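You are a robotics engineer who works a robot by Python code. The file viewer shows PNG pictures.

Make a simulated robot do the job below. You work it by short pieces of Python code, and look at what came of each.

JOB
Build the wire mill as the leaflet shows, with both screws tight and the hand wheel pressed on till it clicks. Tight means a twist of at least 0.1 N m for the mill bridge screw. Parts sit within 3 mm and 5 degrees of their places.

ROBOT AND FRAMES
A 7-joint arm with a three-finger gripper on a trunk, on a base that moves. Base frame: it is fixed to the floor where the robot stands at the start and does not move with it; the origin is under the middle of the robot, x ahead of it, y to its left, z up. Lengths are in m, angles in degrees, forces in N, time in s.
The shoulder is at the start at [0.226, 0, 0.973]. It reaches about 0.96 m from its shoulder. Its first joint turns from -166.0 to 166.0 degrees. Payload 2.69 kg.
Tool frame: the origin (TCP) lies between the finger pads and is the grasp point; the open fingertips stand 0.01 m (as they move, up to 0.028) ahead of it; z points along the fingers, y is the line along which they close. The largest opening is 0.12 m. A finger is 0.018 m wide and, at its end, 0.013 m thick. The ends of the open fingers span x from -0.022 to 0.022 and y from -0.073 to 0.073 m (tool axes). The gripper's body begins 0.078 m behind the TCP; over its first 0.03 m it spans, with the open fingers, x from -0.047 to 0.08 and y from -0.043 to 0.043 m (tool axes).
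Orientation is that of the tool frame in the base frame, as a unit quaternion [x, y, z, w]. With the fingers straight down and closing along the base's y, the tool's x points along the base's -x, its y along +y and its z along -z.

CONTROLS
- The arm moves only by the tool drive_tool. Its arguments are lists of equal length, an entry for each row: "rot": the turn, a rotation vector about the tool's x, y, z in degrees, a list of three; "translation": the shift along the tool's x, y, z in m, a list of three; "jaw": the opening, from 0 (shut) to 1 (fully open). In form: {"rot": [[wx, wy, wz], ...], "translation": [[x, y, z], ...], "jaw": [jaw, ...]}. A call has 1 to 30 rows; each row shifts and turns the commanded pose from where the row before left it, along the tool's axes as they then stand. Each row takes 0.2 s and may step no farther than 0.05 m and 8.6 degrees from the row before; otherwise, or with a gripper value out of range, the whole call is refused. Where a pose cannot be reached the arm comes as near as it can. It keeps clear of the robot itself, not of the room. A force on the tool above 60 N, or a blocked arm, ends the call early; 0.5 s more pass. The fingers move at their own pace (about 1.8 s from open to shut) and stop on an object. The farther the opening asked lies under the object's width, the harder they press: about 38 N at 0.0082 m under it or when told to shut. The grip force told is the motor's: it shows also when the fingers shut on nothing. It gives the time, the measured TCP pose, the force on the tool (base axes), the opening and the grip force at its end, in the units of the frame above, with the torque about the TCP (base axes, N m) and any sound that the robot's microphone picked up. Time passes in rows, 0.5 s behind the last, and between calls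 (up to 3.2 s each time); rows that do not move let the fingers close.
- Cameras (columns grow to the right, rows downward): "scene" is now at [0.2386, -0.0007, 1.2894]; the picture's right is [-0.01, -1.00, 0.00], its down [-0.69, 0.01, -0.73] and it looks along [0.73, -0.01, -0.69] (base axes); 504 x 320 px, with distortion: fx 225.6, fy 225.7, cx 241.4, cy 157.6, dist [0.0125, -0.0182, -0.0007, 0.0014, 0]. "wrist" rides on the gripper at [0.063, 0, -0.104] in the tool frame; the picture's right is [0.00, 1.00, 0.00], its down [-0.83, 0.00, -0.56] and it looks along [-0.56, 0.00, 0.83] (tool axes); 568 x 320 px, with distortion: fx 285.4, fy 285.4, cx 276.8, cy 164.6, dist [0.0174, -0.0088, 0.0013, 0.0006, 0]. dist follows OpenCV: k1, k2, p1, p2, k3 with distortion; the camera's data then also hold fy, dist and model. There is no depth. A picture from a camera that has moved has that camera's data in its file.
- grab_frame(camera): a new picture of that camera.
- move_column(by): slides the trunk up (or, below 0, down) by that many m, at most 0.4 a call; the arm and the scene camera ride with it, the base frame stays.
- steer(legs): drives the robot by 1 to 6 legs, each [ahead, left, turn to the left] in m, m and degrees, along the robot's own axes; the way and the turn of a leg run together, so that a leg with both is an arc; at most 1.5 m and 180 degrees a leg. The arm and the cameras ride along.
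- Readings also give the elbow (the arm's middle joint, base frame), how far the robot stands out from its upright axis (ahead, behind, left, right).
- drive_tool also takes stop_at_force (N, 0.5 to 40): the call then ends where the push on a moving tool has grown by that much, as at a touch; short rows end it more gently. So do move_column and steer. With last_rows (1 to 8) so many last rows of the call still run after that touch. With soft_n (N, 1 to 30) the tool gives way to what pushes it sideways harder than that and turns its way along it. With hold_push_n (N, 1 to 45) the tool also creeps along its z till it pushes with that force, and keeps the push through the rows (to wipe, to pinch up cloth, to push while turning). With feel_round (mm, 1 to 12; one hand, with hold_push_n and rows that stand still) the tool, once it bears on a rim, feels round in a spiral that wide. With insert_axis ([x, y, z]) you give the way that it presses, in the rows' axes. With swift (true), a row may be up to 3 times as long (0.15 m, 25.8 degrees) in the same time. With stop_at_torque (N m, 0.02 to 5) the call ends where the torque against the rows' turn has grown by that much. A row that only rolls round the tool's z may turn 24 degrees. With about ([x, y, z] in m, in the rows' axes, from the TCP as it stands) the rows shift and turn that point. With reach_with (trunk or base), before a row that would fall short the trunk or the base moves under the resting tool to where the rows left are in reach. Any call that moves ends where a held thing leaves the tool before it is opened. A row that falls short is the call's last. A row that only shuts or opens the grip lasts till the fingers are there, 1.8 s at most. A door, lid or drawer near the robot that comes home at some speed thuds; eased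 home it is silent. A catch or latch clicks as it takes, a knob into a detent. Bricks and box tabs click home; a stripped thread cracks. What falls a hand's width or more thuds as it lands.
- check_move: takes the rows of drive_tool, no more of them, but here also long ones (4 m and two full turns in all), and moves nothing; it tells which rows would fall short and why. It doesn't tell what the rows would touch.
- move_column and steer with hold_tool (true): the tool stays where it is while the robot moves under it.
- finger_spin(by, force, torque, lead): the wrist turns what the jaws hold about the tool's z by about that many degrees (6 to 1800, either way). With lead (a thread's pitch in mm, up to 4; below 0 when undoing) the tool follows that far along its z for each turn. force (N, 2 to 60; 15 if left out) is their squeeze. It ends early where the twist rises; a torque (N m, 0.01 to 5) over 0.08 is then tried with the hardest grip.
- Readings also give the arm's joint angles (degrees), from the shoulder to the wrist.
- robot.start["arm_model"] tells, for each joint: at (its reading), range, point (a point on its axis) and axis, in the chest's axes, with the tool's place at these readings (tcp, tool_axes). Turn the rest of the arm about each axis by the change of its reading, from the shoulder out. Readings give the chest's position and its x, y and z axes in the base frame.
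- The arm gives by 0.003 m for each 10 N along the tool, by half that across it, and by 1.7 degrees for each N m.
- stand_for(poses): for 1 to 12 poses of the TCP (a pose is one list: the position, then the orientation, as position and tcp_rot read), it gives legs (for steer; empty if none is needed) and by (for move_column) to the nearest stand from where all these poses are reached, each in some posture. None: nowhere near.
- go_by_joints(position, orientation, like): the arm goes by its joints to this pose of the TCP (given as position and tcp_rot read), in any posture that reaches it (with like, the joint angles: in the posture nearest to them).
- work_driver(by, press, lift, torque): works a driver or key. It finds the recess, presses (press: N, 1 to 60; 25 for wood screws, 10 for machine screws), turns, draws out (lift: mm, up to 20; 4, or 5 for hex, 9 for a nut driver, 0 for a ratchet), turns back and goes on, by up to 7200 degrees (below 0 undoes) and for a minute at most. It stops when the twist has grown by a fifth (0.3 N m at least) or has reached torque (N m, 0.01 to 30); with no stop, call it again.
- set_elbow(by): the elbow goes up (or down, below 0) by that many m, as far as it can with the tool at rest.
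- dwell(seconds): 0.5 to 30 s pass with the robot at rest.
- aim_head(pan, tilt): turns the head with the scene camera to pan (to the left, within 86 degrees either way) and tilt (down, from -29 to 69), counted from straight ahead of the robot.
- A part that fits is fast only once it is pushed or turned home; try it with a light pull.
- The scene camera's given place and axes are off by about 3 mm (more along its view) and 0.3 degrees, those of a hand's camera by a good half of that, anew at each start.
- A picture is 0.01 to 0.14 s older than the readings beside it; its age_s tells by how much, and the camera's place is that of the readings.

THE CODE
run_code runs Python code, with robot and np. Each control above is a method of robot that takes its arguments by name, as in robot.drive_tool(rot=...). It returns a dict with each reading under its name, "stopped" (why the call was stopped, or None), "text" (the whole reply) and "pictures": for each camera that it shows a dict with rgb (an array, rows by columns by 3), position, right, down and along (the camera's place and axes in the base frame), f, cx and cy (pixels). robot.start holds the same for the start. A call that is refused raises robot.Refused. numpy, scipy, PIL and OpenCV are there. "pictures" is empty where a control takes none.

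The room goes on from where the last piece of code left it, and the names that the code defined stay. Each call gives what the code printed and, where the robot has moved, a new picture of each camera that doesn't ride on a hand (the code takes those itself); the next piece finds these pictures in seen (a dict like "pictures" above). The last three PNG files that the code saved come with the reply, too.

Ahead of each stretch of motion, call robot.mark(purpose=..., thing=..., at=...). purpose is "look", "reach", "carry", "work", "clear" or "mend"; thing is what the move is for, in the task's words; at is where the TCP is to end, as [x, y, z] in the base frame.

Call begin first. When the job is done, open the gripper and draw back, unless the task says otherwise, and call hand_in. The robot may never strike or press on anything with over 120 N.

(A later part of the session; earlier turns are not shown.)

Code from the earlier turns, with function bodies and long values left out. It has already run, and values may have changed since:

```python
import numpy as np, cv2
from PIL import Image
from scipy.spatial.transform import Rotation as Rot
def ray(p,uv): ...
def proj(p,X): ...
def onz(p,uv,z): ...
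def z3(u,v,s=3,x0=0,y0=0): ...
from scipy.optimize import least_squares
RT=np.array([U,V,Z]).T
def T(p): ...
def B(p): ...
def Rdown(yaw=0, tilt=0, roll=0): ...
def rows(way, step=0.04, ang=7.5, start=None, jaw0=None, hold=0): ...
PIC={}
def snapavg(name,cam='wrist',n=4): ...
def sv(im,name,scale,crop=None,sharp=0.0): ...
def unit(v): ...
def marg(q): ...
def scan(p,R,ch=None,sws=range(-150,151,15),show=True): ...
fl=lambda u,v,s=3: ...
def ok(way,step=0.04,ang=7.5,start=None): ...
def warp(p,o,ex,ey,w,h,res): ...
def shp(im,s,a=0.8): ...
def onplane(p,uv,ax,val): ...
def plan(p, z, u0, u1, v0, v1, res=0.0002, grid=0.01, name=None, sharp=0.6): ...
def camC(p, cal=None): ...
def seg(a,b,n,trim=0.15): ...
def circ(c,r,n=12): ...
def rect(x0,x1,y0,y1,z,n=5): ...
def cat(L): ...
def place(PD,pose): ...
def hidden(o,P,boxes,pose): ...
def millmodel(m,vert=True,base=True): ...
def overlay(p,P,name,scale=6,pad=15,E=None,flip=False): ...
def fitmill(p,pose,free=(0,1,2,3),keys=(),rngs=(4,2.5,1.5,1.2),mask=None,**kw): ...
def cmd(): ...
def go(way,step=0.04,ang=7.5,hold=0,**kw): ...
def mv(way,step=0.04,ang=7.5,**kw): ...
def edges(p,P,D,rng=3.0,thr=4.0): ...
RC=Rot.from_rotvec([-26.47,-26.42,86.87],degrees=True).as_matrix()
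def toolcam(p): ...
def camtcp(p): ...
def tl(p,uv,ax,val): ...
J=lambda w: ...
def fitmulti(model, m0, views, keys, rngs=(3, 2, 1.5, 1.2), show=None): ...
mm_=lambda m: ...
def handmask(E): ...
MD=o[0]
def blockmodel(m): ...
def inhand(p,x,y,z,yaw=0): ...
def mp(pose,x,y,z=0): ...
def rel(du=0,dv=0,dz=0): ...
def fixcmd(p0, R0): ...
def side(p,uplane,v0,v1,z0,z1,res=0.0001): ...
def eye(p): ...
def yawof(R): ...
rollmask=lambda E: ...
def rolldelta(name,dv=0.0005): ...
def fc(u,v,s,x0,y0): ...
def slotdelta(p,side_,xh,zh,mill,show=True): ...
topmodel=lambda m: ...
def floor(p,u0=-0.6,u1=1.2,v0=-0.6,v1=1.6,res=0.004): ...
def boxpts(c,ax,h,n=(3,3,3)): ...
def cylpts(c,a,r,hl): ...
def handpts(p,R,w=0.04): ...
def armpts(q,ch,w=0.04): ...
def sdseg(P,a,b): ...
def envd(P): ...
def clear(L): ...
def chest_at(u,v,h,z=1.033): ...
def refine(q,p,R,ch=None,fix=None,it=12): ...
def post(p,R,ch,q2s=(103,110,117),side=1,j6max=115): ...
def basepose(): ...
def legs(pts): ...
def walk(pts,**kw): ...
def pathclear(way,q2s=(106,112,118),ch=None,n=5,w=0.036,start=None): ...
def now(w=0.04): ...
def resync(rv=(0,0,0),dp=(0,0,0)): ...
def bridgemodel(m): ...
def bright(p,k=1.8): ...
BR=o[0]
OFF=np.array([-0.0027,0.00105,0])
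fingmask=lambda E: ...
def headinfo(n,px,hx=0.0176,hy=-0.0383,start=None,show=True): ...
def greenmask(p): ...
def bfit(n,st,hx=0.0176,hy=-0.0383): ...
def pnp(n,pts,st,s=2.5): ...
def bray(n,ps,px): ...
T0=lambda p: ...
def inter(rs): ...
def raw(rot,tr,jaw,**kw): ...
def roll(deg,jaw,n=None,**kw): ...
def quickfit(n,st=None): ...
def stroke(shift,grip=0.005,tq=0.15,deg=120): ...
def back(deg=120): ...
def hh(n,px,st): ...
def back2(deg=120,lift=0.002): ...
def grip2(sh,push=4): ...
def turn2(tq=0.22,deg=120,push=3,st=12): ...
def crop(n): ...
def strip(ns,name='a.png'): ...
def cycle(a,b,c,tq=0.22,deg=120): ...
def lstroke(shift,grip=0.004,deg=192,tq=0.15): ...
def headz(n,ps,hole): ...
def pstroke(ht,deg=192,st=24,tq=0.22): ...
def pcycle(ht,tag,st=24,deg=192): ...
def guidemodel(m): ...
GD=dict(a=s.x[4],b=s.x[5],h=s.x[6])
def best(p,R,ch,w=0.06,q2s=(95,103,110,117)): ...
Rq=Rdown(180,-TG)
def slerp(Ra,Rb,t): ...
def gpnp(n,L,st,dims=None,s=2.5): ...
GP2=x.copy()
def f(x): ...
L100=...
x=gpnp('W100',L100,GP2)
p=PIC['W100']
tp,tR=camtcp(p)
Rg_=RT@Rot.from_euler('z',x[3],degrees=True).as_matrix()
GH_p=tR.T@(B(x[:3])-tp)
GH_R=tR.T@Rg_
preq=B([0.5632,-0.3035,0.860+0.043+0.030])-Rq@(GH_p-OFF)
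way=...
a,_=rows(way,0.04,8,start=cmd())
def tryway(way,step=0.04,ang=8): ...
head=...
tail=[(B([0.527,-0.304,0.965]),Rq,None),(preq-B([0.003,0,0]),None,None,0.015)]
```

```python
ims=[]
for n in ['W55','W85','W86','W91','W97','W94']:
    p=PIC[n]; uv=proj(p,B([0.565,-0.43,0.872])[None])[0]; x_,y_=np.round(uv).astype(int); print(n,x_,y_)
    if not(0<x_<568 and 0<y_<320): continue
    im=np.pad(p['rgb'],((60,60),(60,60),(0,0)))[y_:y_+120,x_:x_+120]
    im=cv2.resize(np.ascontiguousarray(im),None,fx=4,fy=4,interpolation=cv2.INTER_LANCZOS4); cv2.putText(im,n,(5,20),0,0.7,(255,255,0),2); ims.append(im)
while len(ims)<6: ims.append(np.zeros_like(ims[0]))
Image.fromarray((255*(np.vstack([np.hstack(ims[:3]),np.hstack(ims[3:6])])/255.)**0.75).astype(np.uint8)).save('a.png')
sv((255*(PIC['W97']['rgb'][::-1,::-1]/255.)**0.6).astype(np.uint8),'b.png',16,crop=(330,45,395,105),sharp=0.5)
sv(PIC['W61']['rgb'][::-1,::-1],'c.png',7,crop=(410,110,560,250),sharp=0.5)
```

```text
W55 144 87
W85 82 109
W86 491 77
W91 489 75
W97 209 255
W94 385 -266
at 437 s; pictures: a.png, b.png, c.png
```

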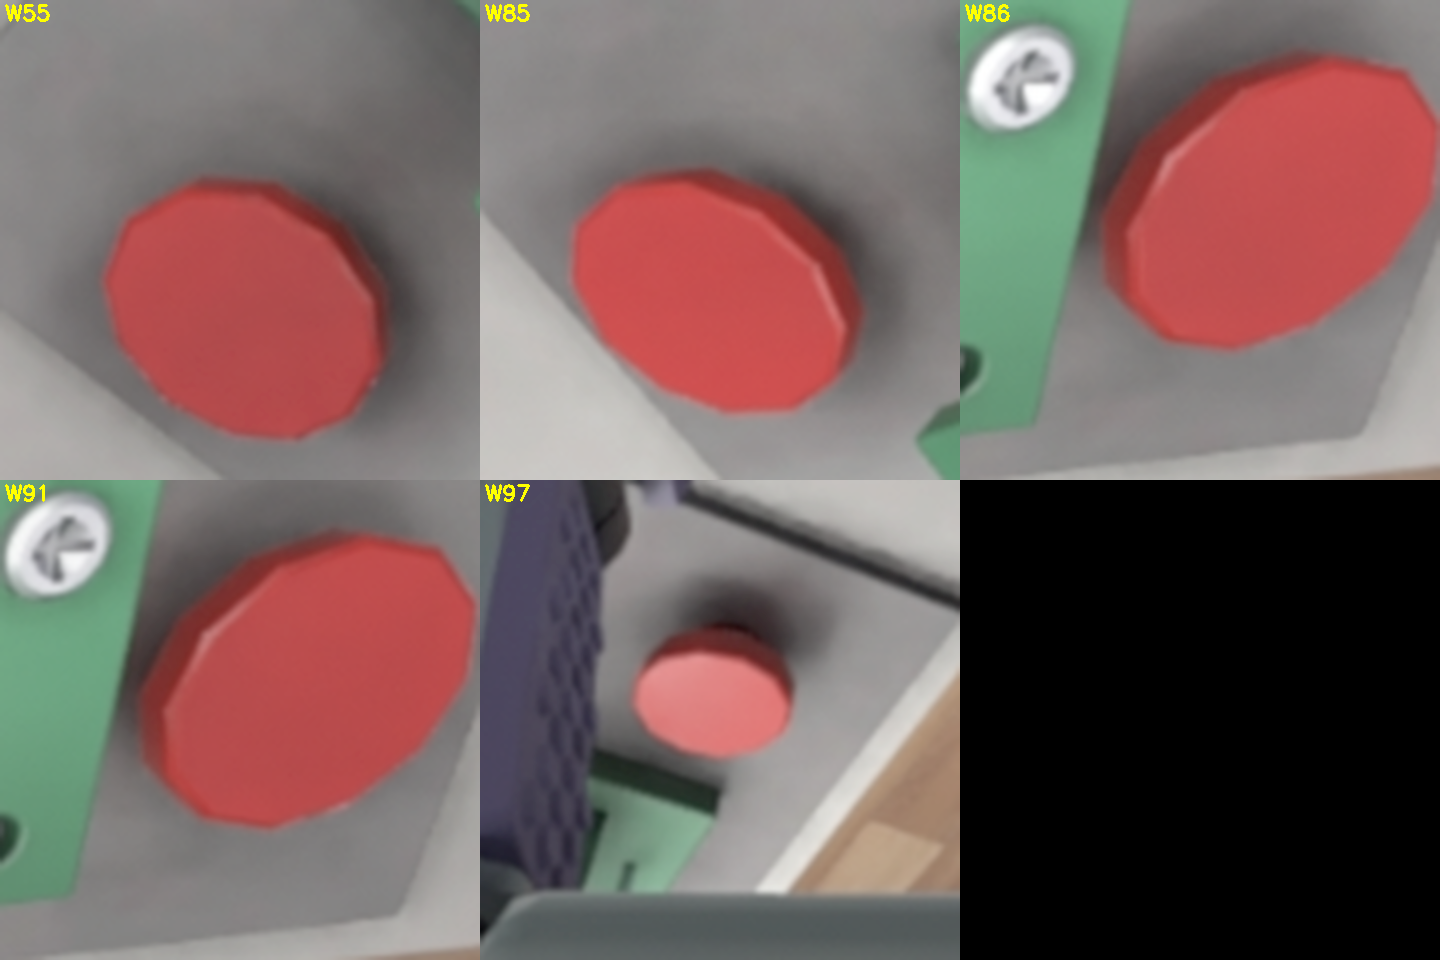

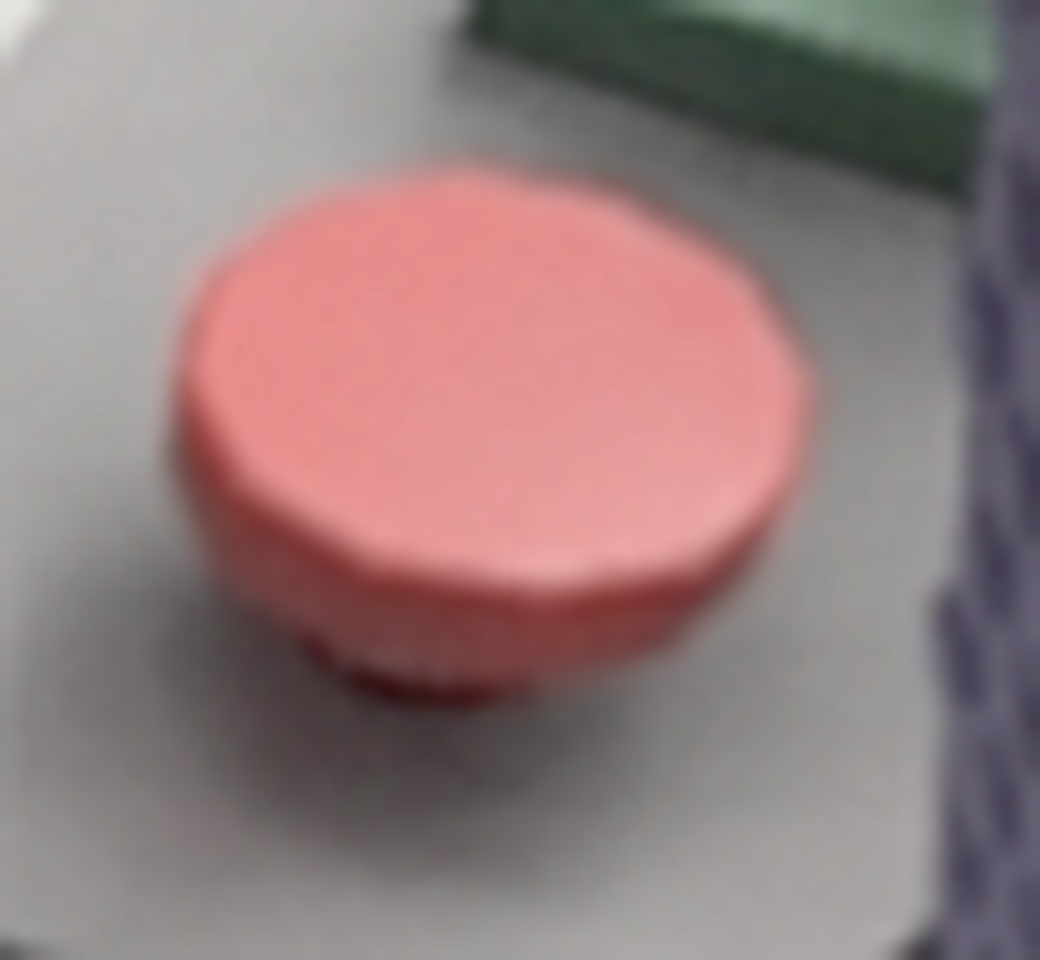

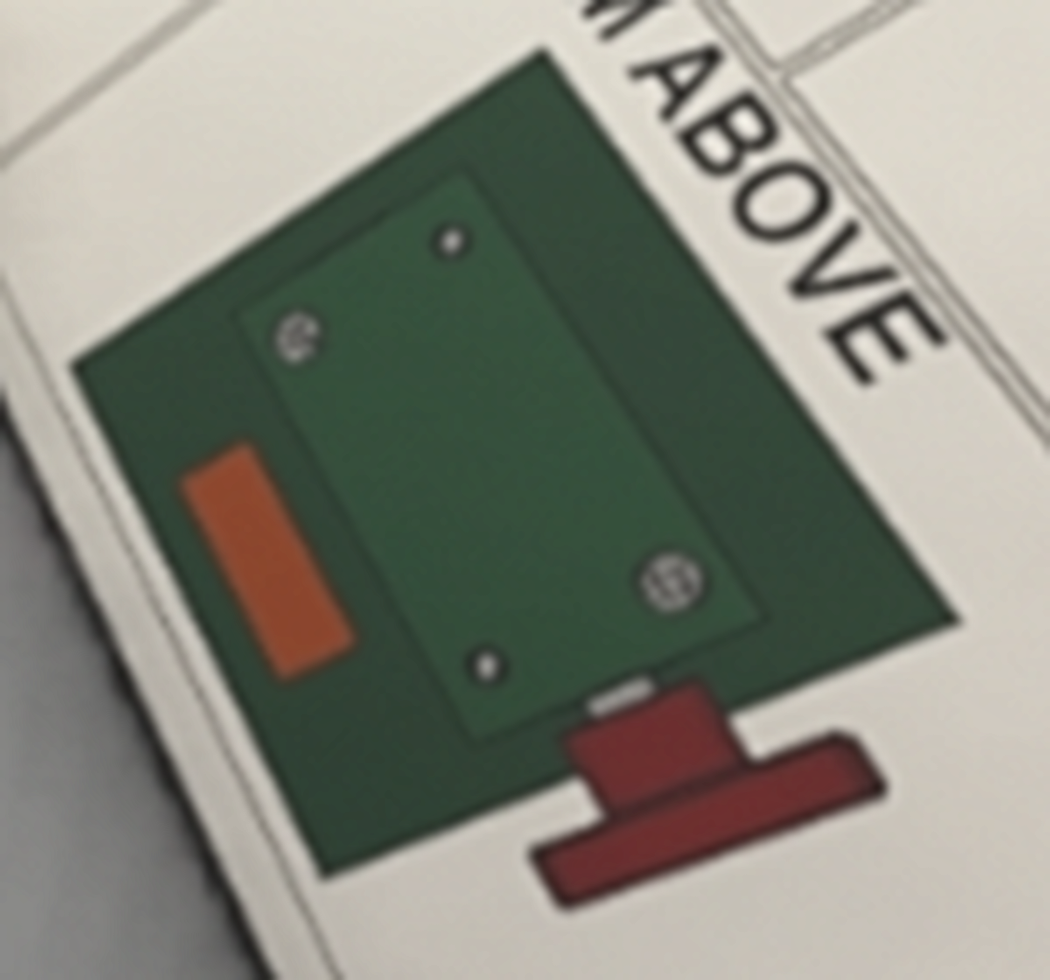

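```python
def und(px):
    o,d=ray(toolcam(PIC['W61']),fc(*px,7,410,110)); d=RC.T@d; return d[:2]/d[2]
src=np.float32([und(q) for q in [(545,47),(71,366),(325,881),(963,623)]]); dst=np.float32([(48.5,61.1),(-65.4,61.1),(-65.4,-61.1),(48.5,-61.1)])
H=cv2.getPerspectiveTransform(src,dst)
for nm,L in dict(guide=[(247,438),(179,480),(283,685),(358,645)],hub=[(561,735),(699,674),(609,818),(753,764)],disc=[(530,853),(848,730),(566,910),(889,792)],screws=[(297,336),(671,581)],pins=[(451,240),(487,666)],bridge=[(467,168),(234,314),(479,745),(768,620)],shaft=[(587,703),(649,675)]).items():
    print(nm,np.round(cv2.perspectiveTransform(np.float32([[und(q) for q in L]]),H)[0].astype(float),1).tolist())
def wheelmodel(m):
    r=m['r']; an=np.radians(np.arange(13)*30+15); V=np.c_[r*np.cos(an),r*np.sin(an),0*an]
    L=[seg(V[i],V[i+1],4,0.2) for i in range(12)]+[seg(V[i]-[0,0,m['t']],V[i+1]-[0,0,m['t']],4,0.2) for i in range(12)]
    c=r*0.68
    return cat(L),[]
WD=dict(r=0.0285,t=0.009)
def wfit(n,st,dims=None,free=(0,1,3),show=None):
    p=PIC[n]; d=dims or WD; best=None
    for a0 in (0,10,20):
        ps=np.array(st,float); ps[3]=a0
        for rng in (5,3,2,1.5):
            P,D=place(wheelmodel(d)[0],ps); E,nn,g=edges(p,P,D,rng)
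            c=B(ps[:3]); vis=np.ones(len(P),bool); out=(P[48:]-c)*[1,1,0]; vis[48:]=((p['position']-P[48:])*out).sum(1)>0.15*np.linalg.norm(out,axis=1)*np.linalg.norm(p['position']-P[48:],axis=1)
            g&=vis
            def f(x):
                q=ps.copy(); q[list(free)]=x; return ((proj(p,place(wheelmodel(d)[0],q)[0])-E)*nn).sum(1)[g]
            s_=least_squares(f,ps[list(free)],loss='cauchy',f_scale=0.4,x_scale='jac'); ps[list(free)]=s_.x
        e=np.mean(np.minimum(np.abs(s_.fun),1.5))
        if best is None or e<best[0]: best=(round(float(e),2),ps.copy(),P[vis],int(g.sum()))
    if show: overlay(p,best[2],show,scale=8,flip=True)
    return best[1],best[0],best[3]
for n in ['W55','W85','W86','W97']:
    tp,tR=camtcp(PIC[n]); e=T(tR@OFF)
    # start from the red blob's centre
    im=PIC[n]['rgb'].astype(float); uv=proj(PIC[n],B([0.565,-0.43,0.872])[None])[0]; yy,xx=np.mgrid[:320,:568]
    mk=(im[...,0]>1.35*im[...,1])&(im[...,0]>90)&(np.abs(im[...,1]-im[...,2])<25)&(np.hypot(xx-uv[0],yy-uv[1])<55)
    c=T(onz(PIC[n],(xx[mk].mean(),yy[mk].mean()),0.871))
    ps,er,k=wfit(n,[c[0],c[1],0.875,0],free=(0,1,2,3),show=n+'.png'); print(n,np.round(ps,4),er,k,'true',np.round(ps[:3]-e,4))
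```

```text
guide [[-37.4, 24.7], [-54.8, 24.4], [-54.9, -24.0], [-37.5, -23.4]]
hub [[-12.7, -53.2], [12.1, -52.8], [-12.8, -68.9], [11.7, -69.1]]
disc [[-27.8, -69.6], [26.5, -69.5], [-27.2, -80.4], [26.5, -80.1]]
screws [[-18.1, 38.1], [16.4, -37.0]]
pins [[16.4, 38.1], [-18.0, -37.1]]
bridge [[25.8, 49.0], [-27.2, 49.9], [-26.4, -49.3], [25.7, -49.2]]
shaft [[-6.1, -50.0], [5.2, -49.8]]
W55 [ 0.5751 -0.4466  0.8677 13.2691] 0.27 64 true [ 0.5724 -0.4456  0.8677]
W85 [ 0.5765 -0.4466  0.8676 13.3302] 0.16 65 true [ 0.5736 -0.4467  0.8677]
W86 [ 0.5666 -0.4468  0.8668 12.9658] 0.24 66 true [ 0.5695 -0.4461  0.8668]
W97 [ 0.5666 -0.4162  0.8559  9.0314] 0.36 58 true [ 0.5688 -0.4181  0.8559]
at 437 s; pictures: W85.png, W86.png, W97.png
```

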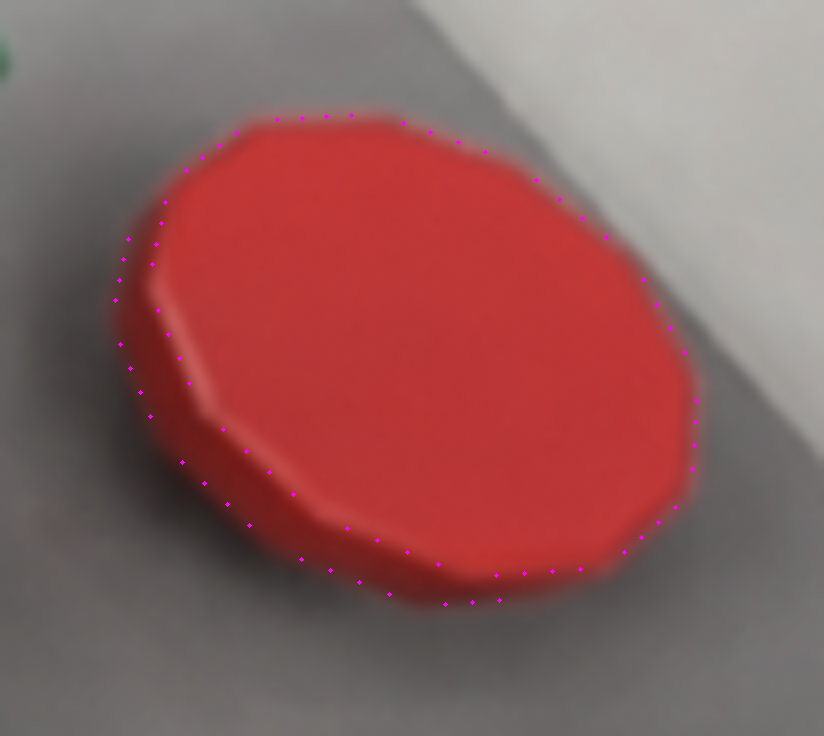

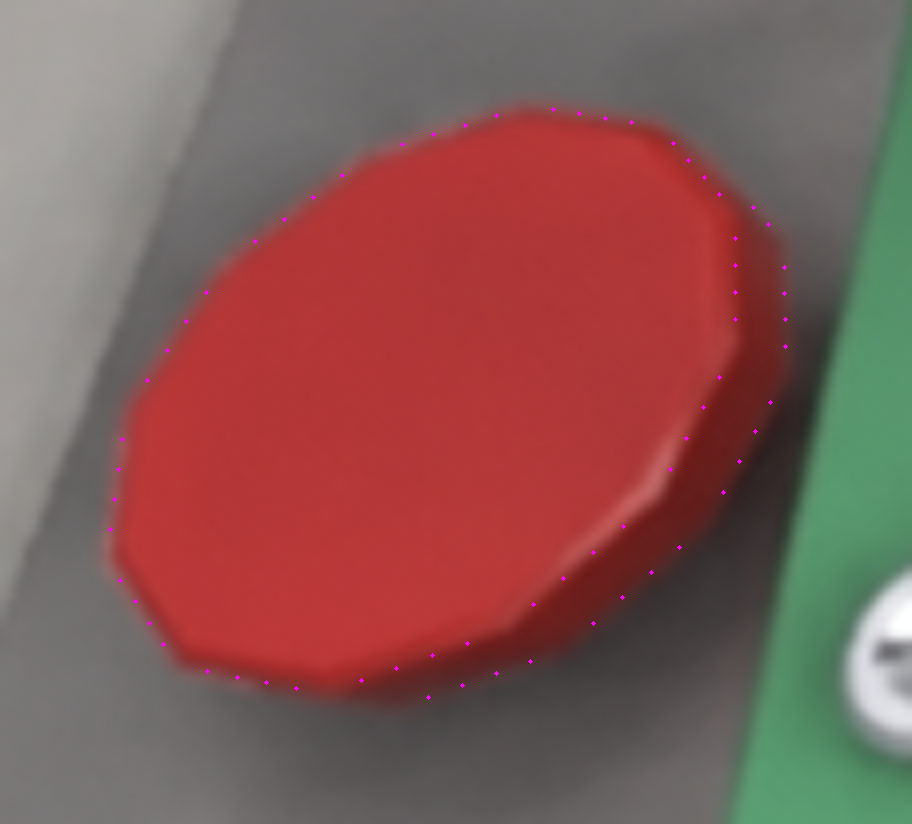

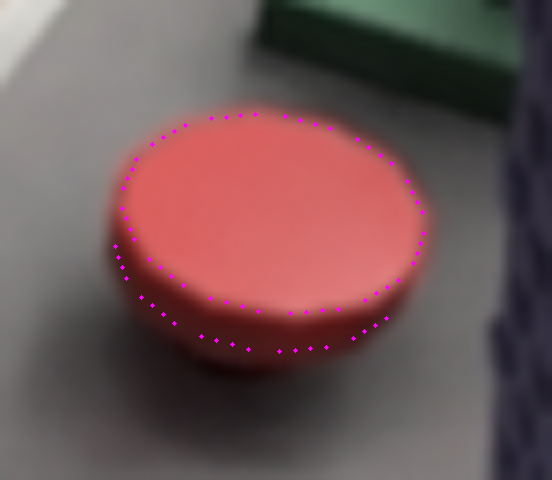

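```python
Rw=Rdown(103,45); Rf=Rdown(270,-45)
poses=dict(place=(preq,Rq),placedown=(preq-[0,0,0.03],Rq),high=(B([0.525,-0.305,1.03]),Rq),wp=(B([0.571,-0.441,0.869])-Rw[:,2]*0.018,Rw),press=(B([0.6095,-0.378,0.89])-Rf[:,2]*0.018,Rf))
for st in [(0.035,-0.885,28),(0.05,-0.90,30),(0.06,-0.92,35)]:
    ch=chest_at(*st); print(st)
    for k,(p_,R_) in poses.items():
        print('   ',k,[np.round(q).astype(int).tolist() for q in post(p_,R_,ch,q2s=(97,110))])
STB=(0.05,-0.90,30)
b0=basepose(); dh=STB[2]-b0[2]; Rz=Rot.from_euler('z',-dh,degrees=True).as_matrix()
pend=np.array([0.528,-0.312,1.035]); pcar=Rz@(pend-[STB[0],STB[1],0])+[b0[0],b0[1],0]; print(pcar,180-dh)
way=[(rel(-0.002,-0.006,0.022),None,None,0.012),(B([0.985,-0.495,0.97]),Rdown(252,-65),None),(B([0.90,-0.545,1.02]),Rdown(205,-65),None),(B(pcar),Rdown(180-dh,-65),None)]
tryway(way); pathclear(way,q2s=(96,103,110),w=0.048)
```

```text
(0.035, -0.885, 28)
    place [[-104, 97, 95, 107, 34, 31, 58], [-102, 110, 105, 107, 1, 26, 84]]
    placedown [[-104, 97, 99, 107, 30, 28, 64], [-100, 110, 110, 107, -7, 25, 94]]
    high [[-107, 97, 81, 106, 42, 41, 44], [-108, 110, 91, 106, 17, 35, 62]]
    wp [[-55, 110, 99, 122, 107, 107, 41]]
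    press [[-62, 97, 89, 117, 124, 108, -112], [-61, 110, 97, 117, 115, 96, -118]]
(0.05, -0.9, 30)
    place [[-103, 97, 95, 106, 32, 32, 60], [-101, 110, 106, 106, 0, 28, 85]]
    placedown [[-103, 97, 99, 106, 28, 30, 67], [-99, 110, 110, 106, -7, 27, 95]]
    high [[-105, 97, 81, 105, 40, 43, 46], [-106, 110, 91, 105, 16, 37, 64]]
    wp [[-56, 110, 99, 124, 107, 106, 42]]
    press [[-62, 97, 89, 118, 125, 107, -111], [-61, 110, 96, 118, 115, 96, -117]]
(0.06, -0.92, 35)
    place [[-98, 97, 95, 105, 32, 33, 60], [-95, 110, 106, 105, 0, 29, 86]]
    placedown [[-97, 97, 99, 105, 27, 30, 67], [-94, 110, 111, 105, -7, 28, 95]]
    high [[-100, 97, 81, 104, 40, 43, 46], [-101, 110, 91, 104, 16, 37, 64]]
    wp [[-51, 110, 99, 123, 108, 106, 43]]
    press [[-57, 97, 89, 118, 125, 107, -110], [-56, 110, 97, 118, 116, 95, -117]]
[ 0.7853 -0.5063  1.035 ] 149.8
17 every row is in reach
0 [ 1.002 -0.451  0.914] hand (0.035, 'knuck', 'wall') {96: (0.06, 'wrist', 'wall'), 103: (0.058, 'wrist', 'wall'), 110: (-9, 'no', 'ik')} [ -30  103  124   51  122   87 -106]
1 [ 0.985 -0.495  0.97 ] hand (0.04, 'knuck', 'wall') {96: (0.074, 'wrist', 'wall'), 103: (0.072, 'wrist', 'wall'), 110: (0.07, 'wrist', 'wall')} [ -43  103  103   73  138   95 -101]
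2 [ 0.9   -0.545  1.02 ] hand (0.066, 'fing', 'wall') {96: (0.169, 'wrist', 'wall'), 103: (0.166, 'wrist', 'wall'), 110: (0.164, 'wrist', 'wall')} [-79 103  85 117 139  66 -80]
3 [ 0.7853 -0.5063  1.035 ] hand (0.071, 'knuck', 'leaf') {96: (0.221, 'wrist', 'leaf'), 103: (0.221, 'wrist', 'leaf'), 110: (0.221, 'wrist', 'leaf')} [-106  103   85  106   31   39   52]
at 437 s; pictures: scene
```

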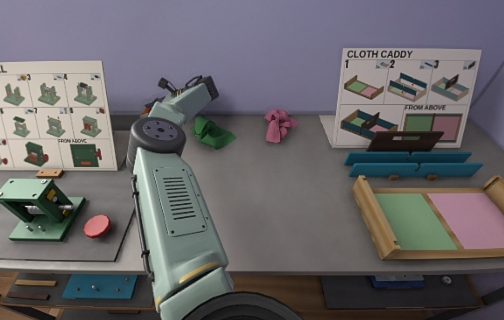

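```python
STB=(0.045,-0.915,30)
dh=STB[2]-b0[2]; Rz=Rot.from_euler('z',-dh,degrees=True).as_matrix()
pcar=Rz@(pend-[STB[0],STB[1],0])+[b0[0],b0[1],0]; print(pcar)
way=[(rel(-0.002,-0.006,0.022),None,None,0.011),(B([0.985,-0.495,0.97]),Rdown(252,-65),None,0.03),(B([0.90,-0.54,1.02]),Rdown(205,-65),None),(B(pcar),Rdown(180-dh,-65),None)]
robot.mark(purpose="carry",thing="guide",at=preq.tolist())
r=mv(way,0.04,7.5); now(0.048)
p=snapavg('W101',n=4); sv(p['rgb'][::-1,::-1],'a.png',2.5)
```

```text
[ 0.7971 -0.4959  1.035 ]
t 441.7 stopped: None | T [ 0.7992 -0.4985  1.0384] | F(T) [ 0.6 -0.  -0.3] tq [-0.01  0.02 -0.03] | w 0.0478 gf 37.7 | q [-100.2, 85.6, 72.0, 102.4, 56.0, 51.7, 36.4]
   > joints allow a turn about the tool's z of: [140.0, -140.0]
   err mm(T) [ 2.1 -2.6  3.4] deg(T) [ 0.06 -0.41 -0.8 ] rows 21
clear {} elbow [ 0.2704 -0.4142  1.0238]
at 442 s; pictures: scene, a.png
```

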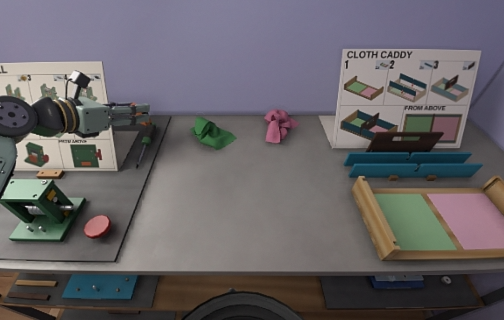

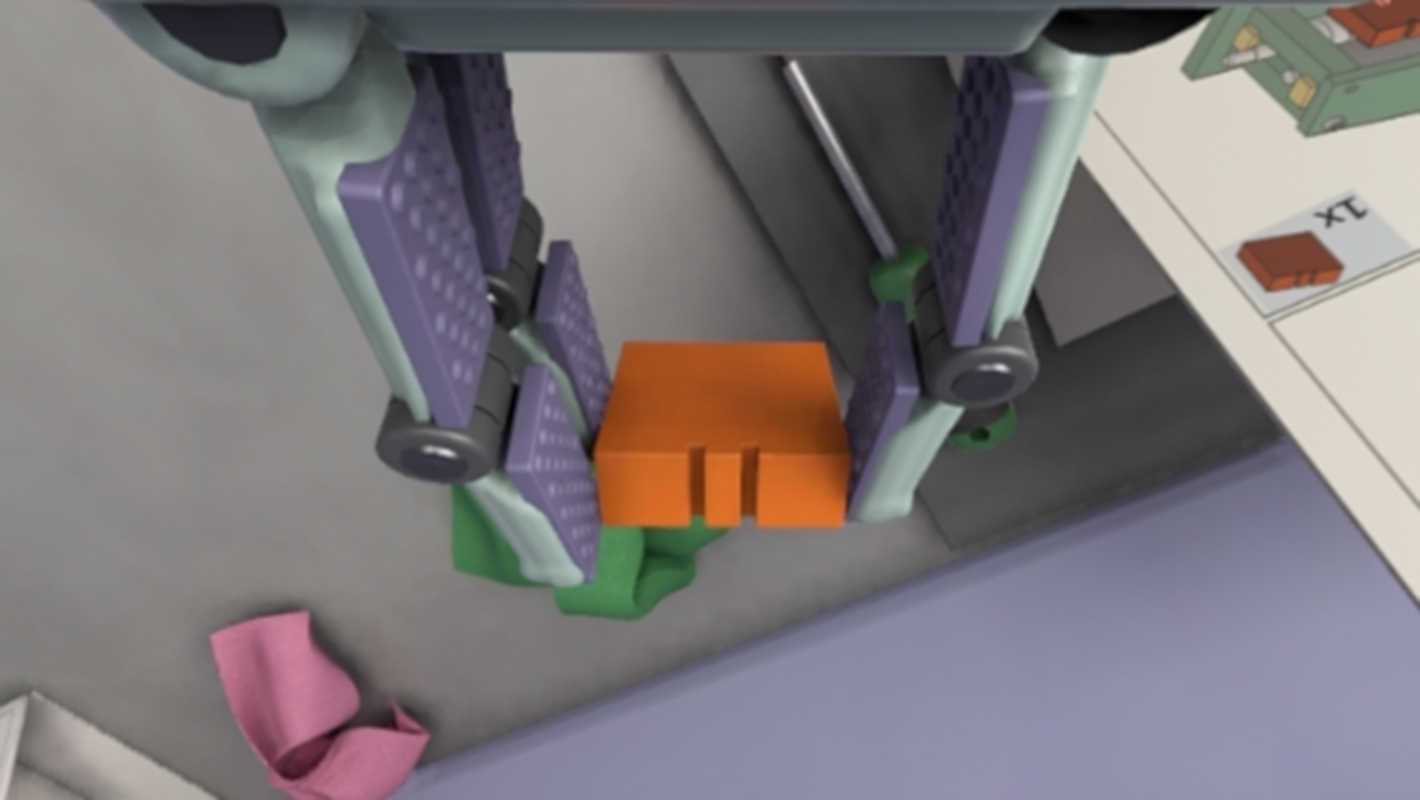

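```python
r=walk([STB])
p=snapavg('W102',n=4); sv(p['rgb'],'a.png',2.5)
s=snapavg('S102','scene',n=4); sv(s,'b.png',3)
```

```text
[[-0.067 -0.13  30.2  ]]
t 443.7 stopped: None | T [ 0.5308 -0.3139  1.0374] | F(T) [-0.2 -0.4 -1.2] tq [ 0.02 -0.04  0.02] | w 0.0478 gf 37.8 | q [-100.1, 85.8, 72.0, 102.4, 56.3, 51.8, 36.1]
base [ 0.0428 -0.9154 30.6   ] cmd err [ 4.3294 -0.1955  3.2658] [ 0.2402 -0.0942 -0.8084] elbow [ 0.0331 -0.5055  1.0206]
at 444 s; pictures: scene, a.png, b.png
```

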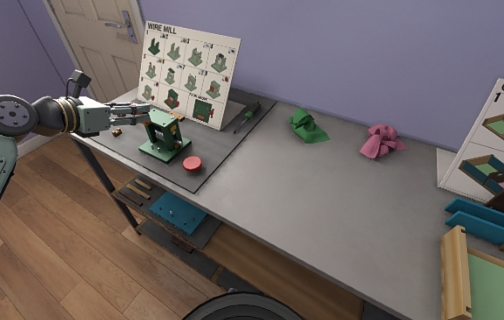

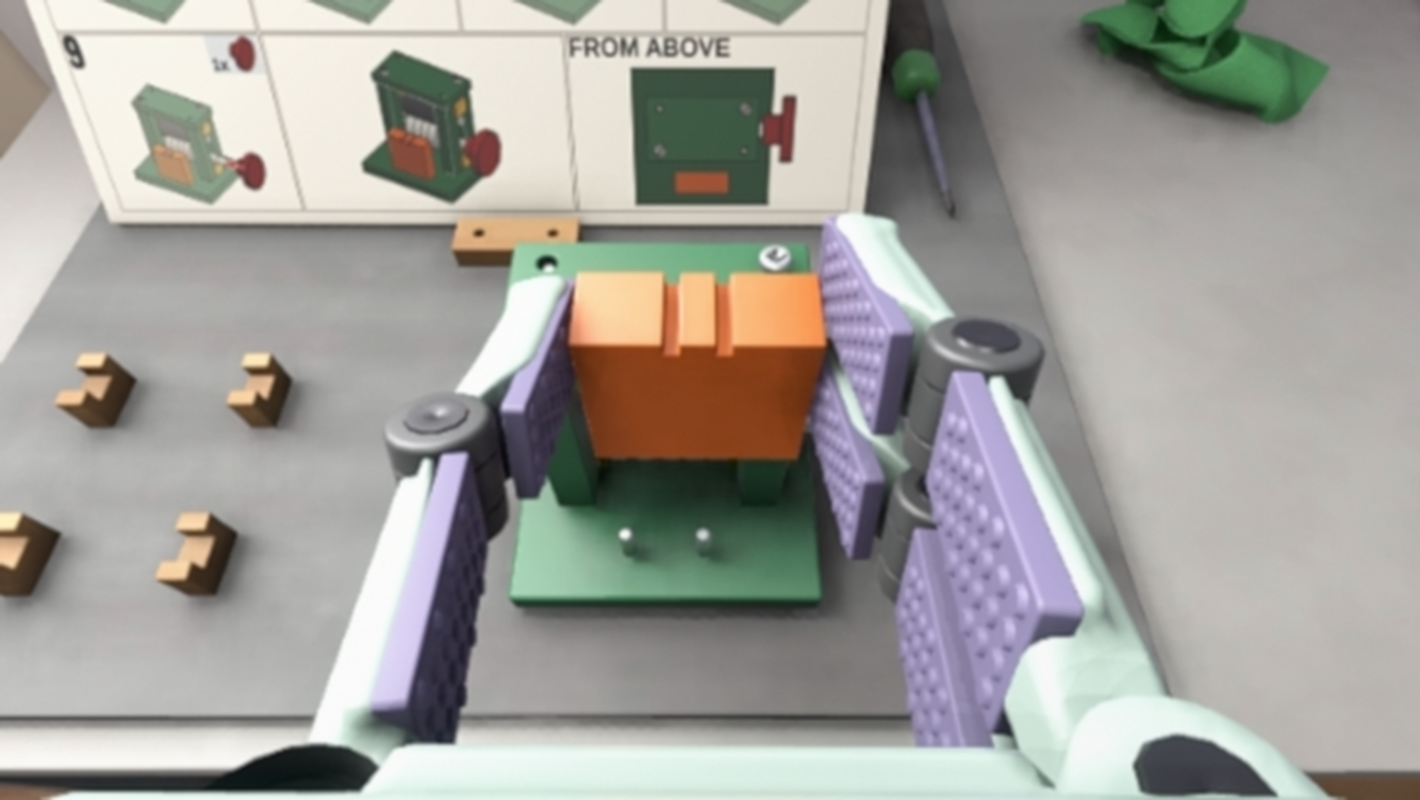

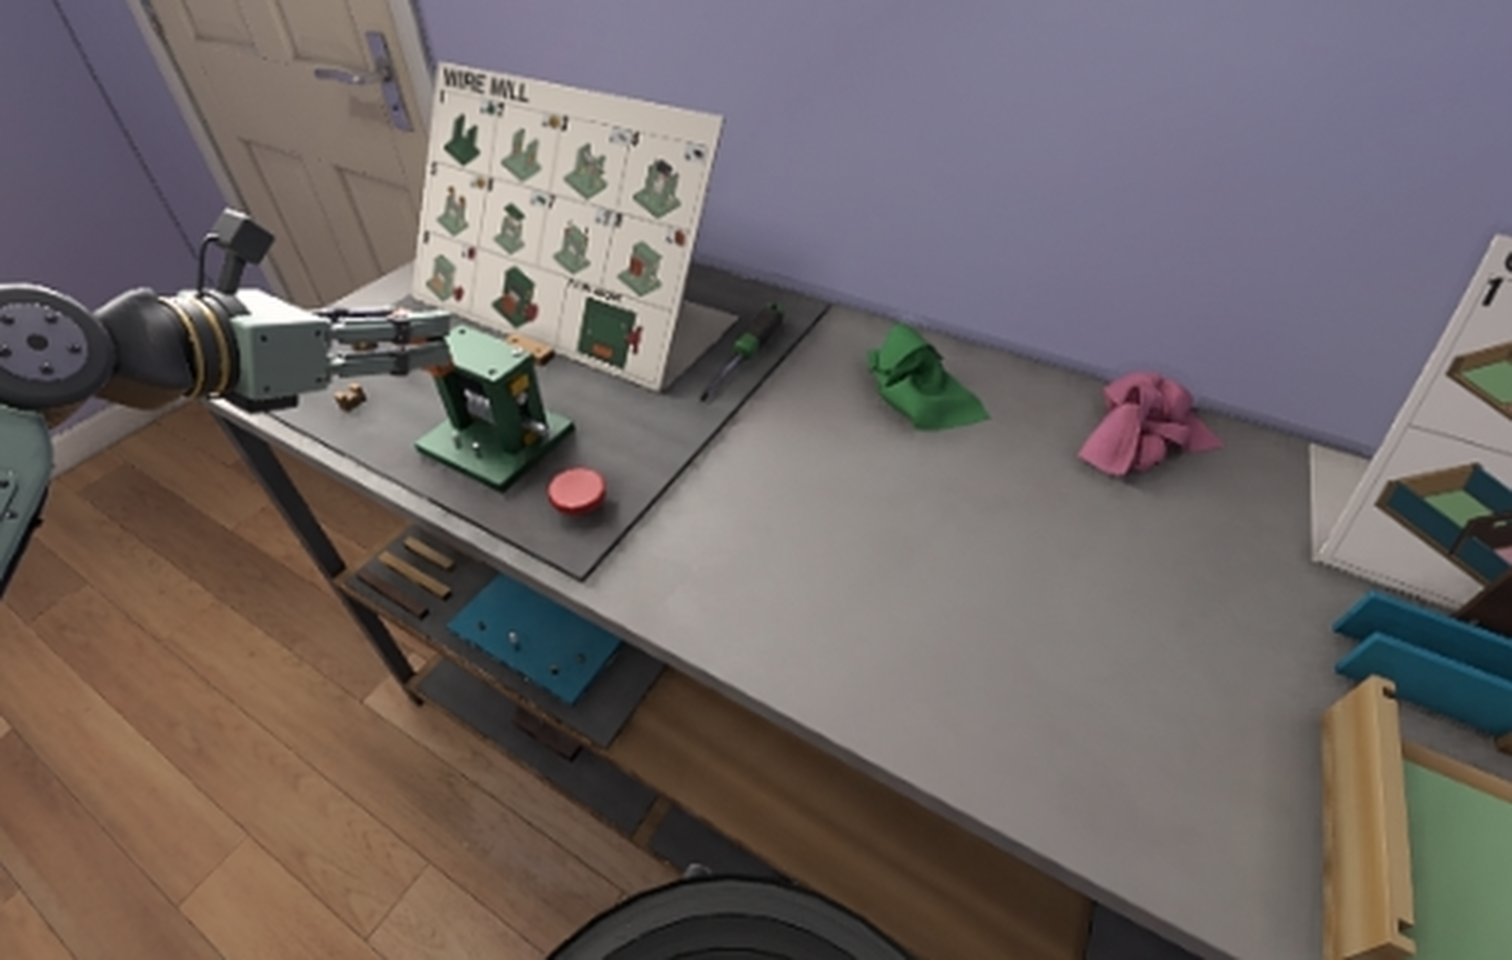

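```python
def fit6(p,model,dims,p0,R0,rngs=(3,2,1.5,1.2),mask=None,free=(0,1,2,3,4,5),prior=0.0):
    # pose in base axes; returns origin, axes
    PD,bx=model(dims); o=np.array(p['position']); pos=np.array(p0,float); R=R0.copy(); fr=list(free)
    for rng in rngs:
        P=pos+PD[0]@R.T; D=PD[1]@R.T; E,n,g=edges(p,P,D,rng)
        ol=R.T@(o-pos); d=ol-PD[0]
        for lo,hi in bx:
            t1=(np.array(lo)+2e-4-PD[0])/(d+1e-12); t2=(np.array(hi)-2e-4-PD[0])/(d+1e-12)
            g&=~(np.maximum(np.minimum(t1,t2).max(1),0)<np.minimum(np.maximum(t1,t2).min(1),1))
        if mask is not None: g&=mask(E)
        def un(x):
            y=np.zeros(6); y[fr]=x; return pos+R@y[:3]*1e-3,R@Rot.from_rotvec(np.radians(y[3:])).as_matrix()
        def f(x):
            a,Rr=un(x); res=((proj(p,a+PD[0]@Rr.T)-E)*n).sum(1)[g]
            return np.r_[res,prior*np.degrees(Rot.from_matrix(R0.T@Rr).as_rotvec())]
        s_=least_squares(f,np.zeros(len(fr)),loss='cauchy',f_scale=0.3); pos,R=un(s_.x)
    return pos,R,round(float(np.median(np.abs(s_.fun))),2),(pos+PD[0]@R.T)[g]
def nohand(p):
    def m(E):
        im=p['rgb'].astype(float); out=[]
        for e in E:
            if not np.isfinite(e).all(): out.append(False); continue
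            x,y=np.round(e).astype(int); w=im[max(y-3,0):y+4,max(x-3,0):x+4].reshape(-1,3)
            if len(w)==0: out.append(False); continue
            green=((w[:,1]>w[:,0]*1.2)&(w[:,1]>w[:,2]*1.1)&(w[:,1]>25)).any()
            bad=((w[:,2]>w[:,1]+12)|((w[:,0]>1.4*w[:,1])&(w[:,0]>60))).any()
            out.append(green and not bad)
        return np.array(out)
    return m
def fullmill(m):
    (P,D),bx=millmodel(m); (Pb,Db),_=bridgemodel(BR); keep=P[:,2]<-0.002
    return (np.vstack([P[keep],Pb+[0,0,0.0097]]),np.vstack([D[keep],Db])),bx+[([-0.027,-0.0497,0],[0.027,0.0497,0.0097]),([-0.014,-0.03,-0.075],[0.014,0.03,-0.02])]
p=PIC['W102']; tp,tR=camtcp(p)
gp_,gR_,er,pts=fit6(p,guidemodel,GD,tp+tR@GH_p,tR@GH_R,prior=0.3)
print('guide',np.round(tR.T@(gp_-tp)*1000,1),np.round(np.degrees(Rot.from_matrix((tR@GH_R).T@gR_).as_rotvec()),2),er,len(pts))
def mpnp(n,L,st,s=2.5):
    def f(x):
        P=np.array([q for _,q in L]); return (proj(PIC[n],place((P,P),x)[0])-np.array([z3(*px,s) for px,_ in L])).ravel()
    s_=least_squares(f,st,x_scale=[1e-3]*3+[1]); print(np.round(s_.x,4),np.round(s_.fun,1)); return s_.x
H_=MD['H']
x=mpnp('W102',[((509,597),(MD['x0'],MD['y'],-H_)),((821,597),(MD['x0'],-MD['y'],-H_)),((516,243),(0.027,0.0497,0.0097)),((807,244),(0.027,-0.0497,0.0097)),((547,262),(0.0176,0.0383,0.0097))],[0.6095,-0.3033,0.95,0])
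m,ps,er,pm=fitmulti(fullmill,MD,[dict(p=p,pose=x,mask=nohand(p))],[],rngs=(3,2,1.5,1.2)); print(ps,er,len(pm[0]))
pins=place((np.array([[-0.0462,s*0.0154,z] for s in(-1,1) for z in(-H_,-H_+0.016)]),np.zeros((4,3))),ps[0])[0]
overlay(p,np.vstack([pm[0],pts,pins]),'a.png',scale=6);
MP=ps[0]
```

```text
guide [ 2.6  0.9 21.9] [-1.73  0.06 -0.03] 0.07 51
[ 0.6101 -0.3036  0.9489 -0.4383] [ 0.2 -0.  -0.2  0.2  0.1 -0.2  0.  -0.3 -0.1  0.4]
[array([ 0.6103, -0.3034,  0.9487, -0.3152])] 0.21 76
at 444 s; pictures: a.png
```

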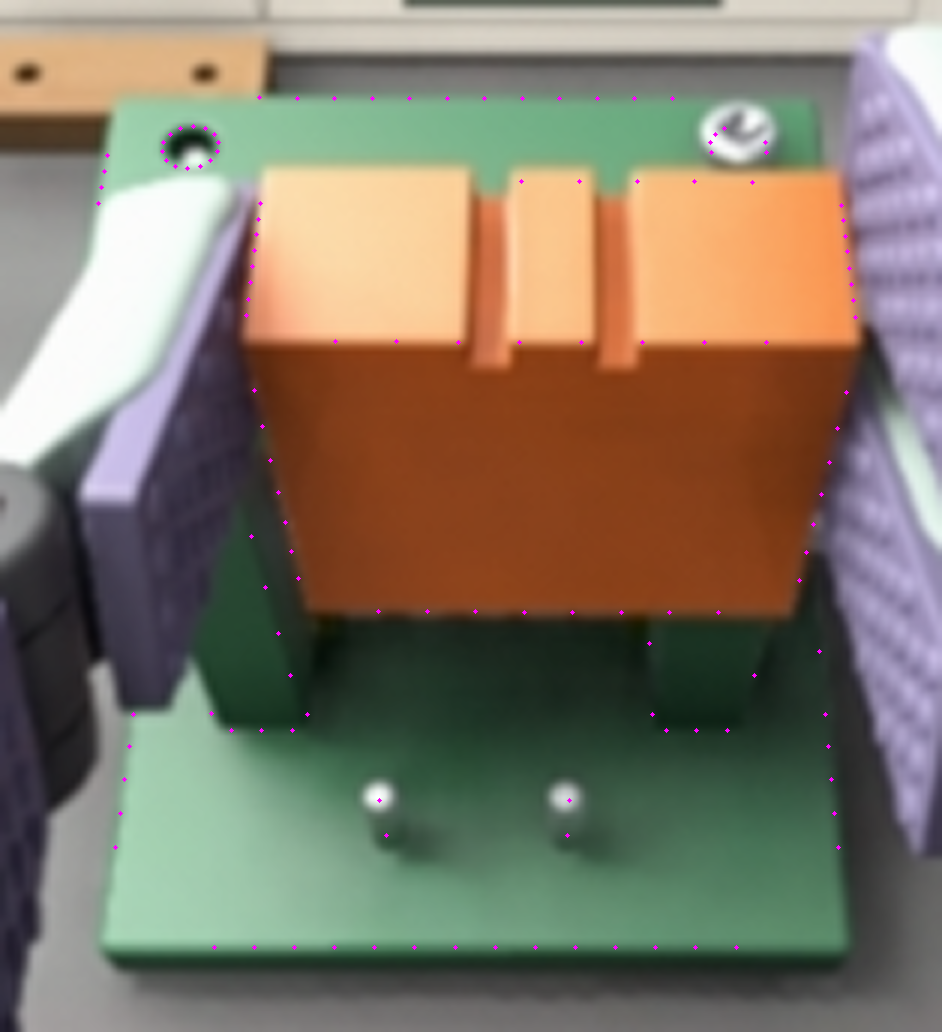

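```python
p=PIC['W102']; tp,tR=camtcp(p)
res=[]
for b in (0.0085,0.00875,0.009,0.00925):
    for h in (0.042,0.043,0.044,0.045):
        d=dict(a=0.024,b=b,h=h)
        gp_,gR_,er,pts=fit6(p,guidemodel,d,tp+tR@(GH_p+[-0.0005,0,0]),tR@GH_R,rngs=(3,2,1.5))
        E,n,g=edges(p,pts,np.tile(gR_[:,0],(len(pts),1)),2)
        P,D=guidemodel(d)[0]; Pw=gp_+P@gR_.T; E,n,g=edges(p,Pw,D@gR_.T,3); vis=np.array([np.abs(pts-q).sum(1).min()<1e-6 for q in Pw]); vis[16:24]=True
        e=np.abs(((proj(p,Pw)-E)*n).sum(1))[vis&g].mean()
        res.append((round(float(e),3),b,h,np.round(tR.T@(gp_-tp)*1000,1).tolist(),np.round(np.degrees(Rot.from_matrix((tR@GH_R).T@gR_).as_rotvec()),2).tolist()))
for q in sorted(res)[:7]: print(q)
```

```text
(0.115, 0.009, 0.045, [3.0, 0.9, 22.2], [-0.21, 0.08, -0.08])
(0.161, 0.009, 0.044, [3.0, 0.9, 22.2], [-0.87, 0.05, -0.07])
(0.169, 0.00875, 0.045, [3.0, 0.9, 21.9], [-0.19, 0.11, -0.02])
(0.195, 0.00925, 0.043, [2.9, 0.9, 22.6], [-1.55, 0.13, -0.09])
(0.209, 0.009, 0.043, [2.9, 0.9, 22.2], [-1.54, 0.02, -0.1])
(0.214, 0.00925, 0.042, [2.9, 0.9, 22.5], [-2.3, 0.37, 0.04])
(0.228, 0.00925, 0.044, [2.9, 0.9, 22.6], [-0.89, 0.04, -0.02])
at 444 s; pictures: none, as the robot has not moved
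```

```python
GD=dict(a=0.024,b=0.009,h=0.045)
gp_,gR_,er,pts=fit6(p,guidemodel,GD,tp+tR@(GH_p+[-0.0005,0,0]),tR@GH_R,rngs=(3,2,1.5))
GH_p=tR.T@(gp_-tp); GH_R=tR.T@gR_
def gdelta(p,MP,up,du=0):
    tp,tR=camtcp(p); Rz=Rot.from_euler('z',MP[3],degrees=True).as_matrix()
    want=B(MP[:3]+Rz@[-0.0462+du,0,-MD['H']+GD['h']+up]); wR=RT@Rot.from_euler('z',MP[3]-90,degrees=True).as_matrix()
    R1=wR@GH_R.T; p1=want-R1@GH_p
    dR=R1@tR.T; print('shift',np.round(T(p1-tp)*1000,1),'turn',np.round(T(np.degrees(Rot.from_matrix(dR).as_rotvec())),2))
    return cmd()[0]+(p1-tp),dR@cmd()[1]
g,Rg=gdelta(p,MP,0.026)
way=[(g+B([-0.012,0,0.045]),Rg,None,0.03),(g+B([-0.004,0,0.012]),None,None,0.018),(g+B([-0.001,0,0]),None,None,0.008)]
robot.mark(purpose="carry",thing="guide",at=(g-[0,0,0.026]).tolist())
r=mv(way)
p=snapavg('W103',n=6); sv(p['rgb'],'a.png',2.5)
m,ps,er,pm=fitmulti(fullmill,MD,[dict(p=p,pose=MP,mask=nohand(p))],[],rngs=(5,3,2,1.5,1.2)); print(ps,er,len(pm[0]))
pins=place((np.array([[-0.0462,s*0.0154,z] for s in(-1,1) for z in(-H_,-H_+0.016)]),np.zeros((4,3))),ps[0])[0]
overlay(p,np.vstack([pm[0],pins]),'b.png',scale=4);
g,Rg=gdelta(p,ps[0],0.0)
```

```text
shift [ 14.2  11.1 -99.6] turn [ 0.07 -0.17  0.29]
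t 446.1 stopped: None | T [ 0.543  -0.3044  0.9366] | F(T) [ 0.5 -0.  -0.6] tq [ 0.01 -0.03 -0.02] | w 0.0478 gf 37.8 | q [-99.4, 77.4, 79.8, 101.8, 62.1, 47.5, 42.1]
   > joints allow a turn about the tool's z of: [130.0, -220.0]
   err mm(T) [ 3.3 -1.8  2.1] deg(T) [ 0.07  0.04 -0.73] rows 6
[array([ 0.612 , -0.3043,  0.9496, -0.6543])] 0.3 69
shift [  0.5   0.7 -25.7] turn [ 0.07 -0.14 -0.4 ]
at 446 s; pictures: scene, a.png, b.png
```

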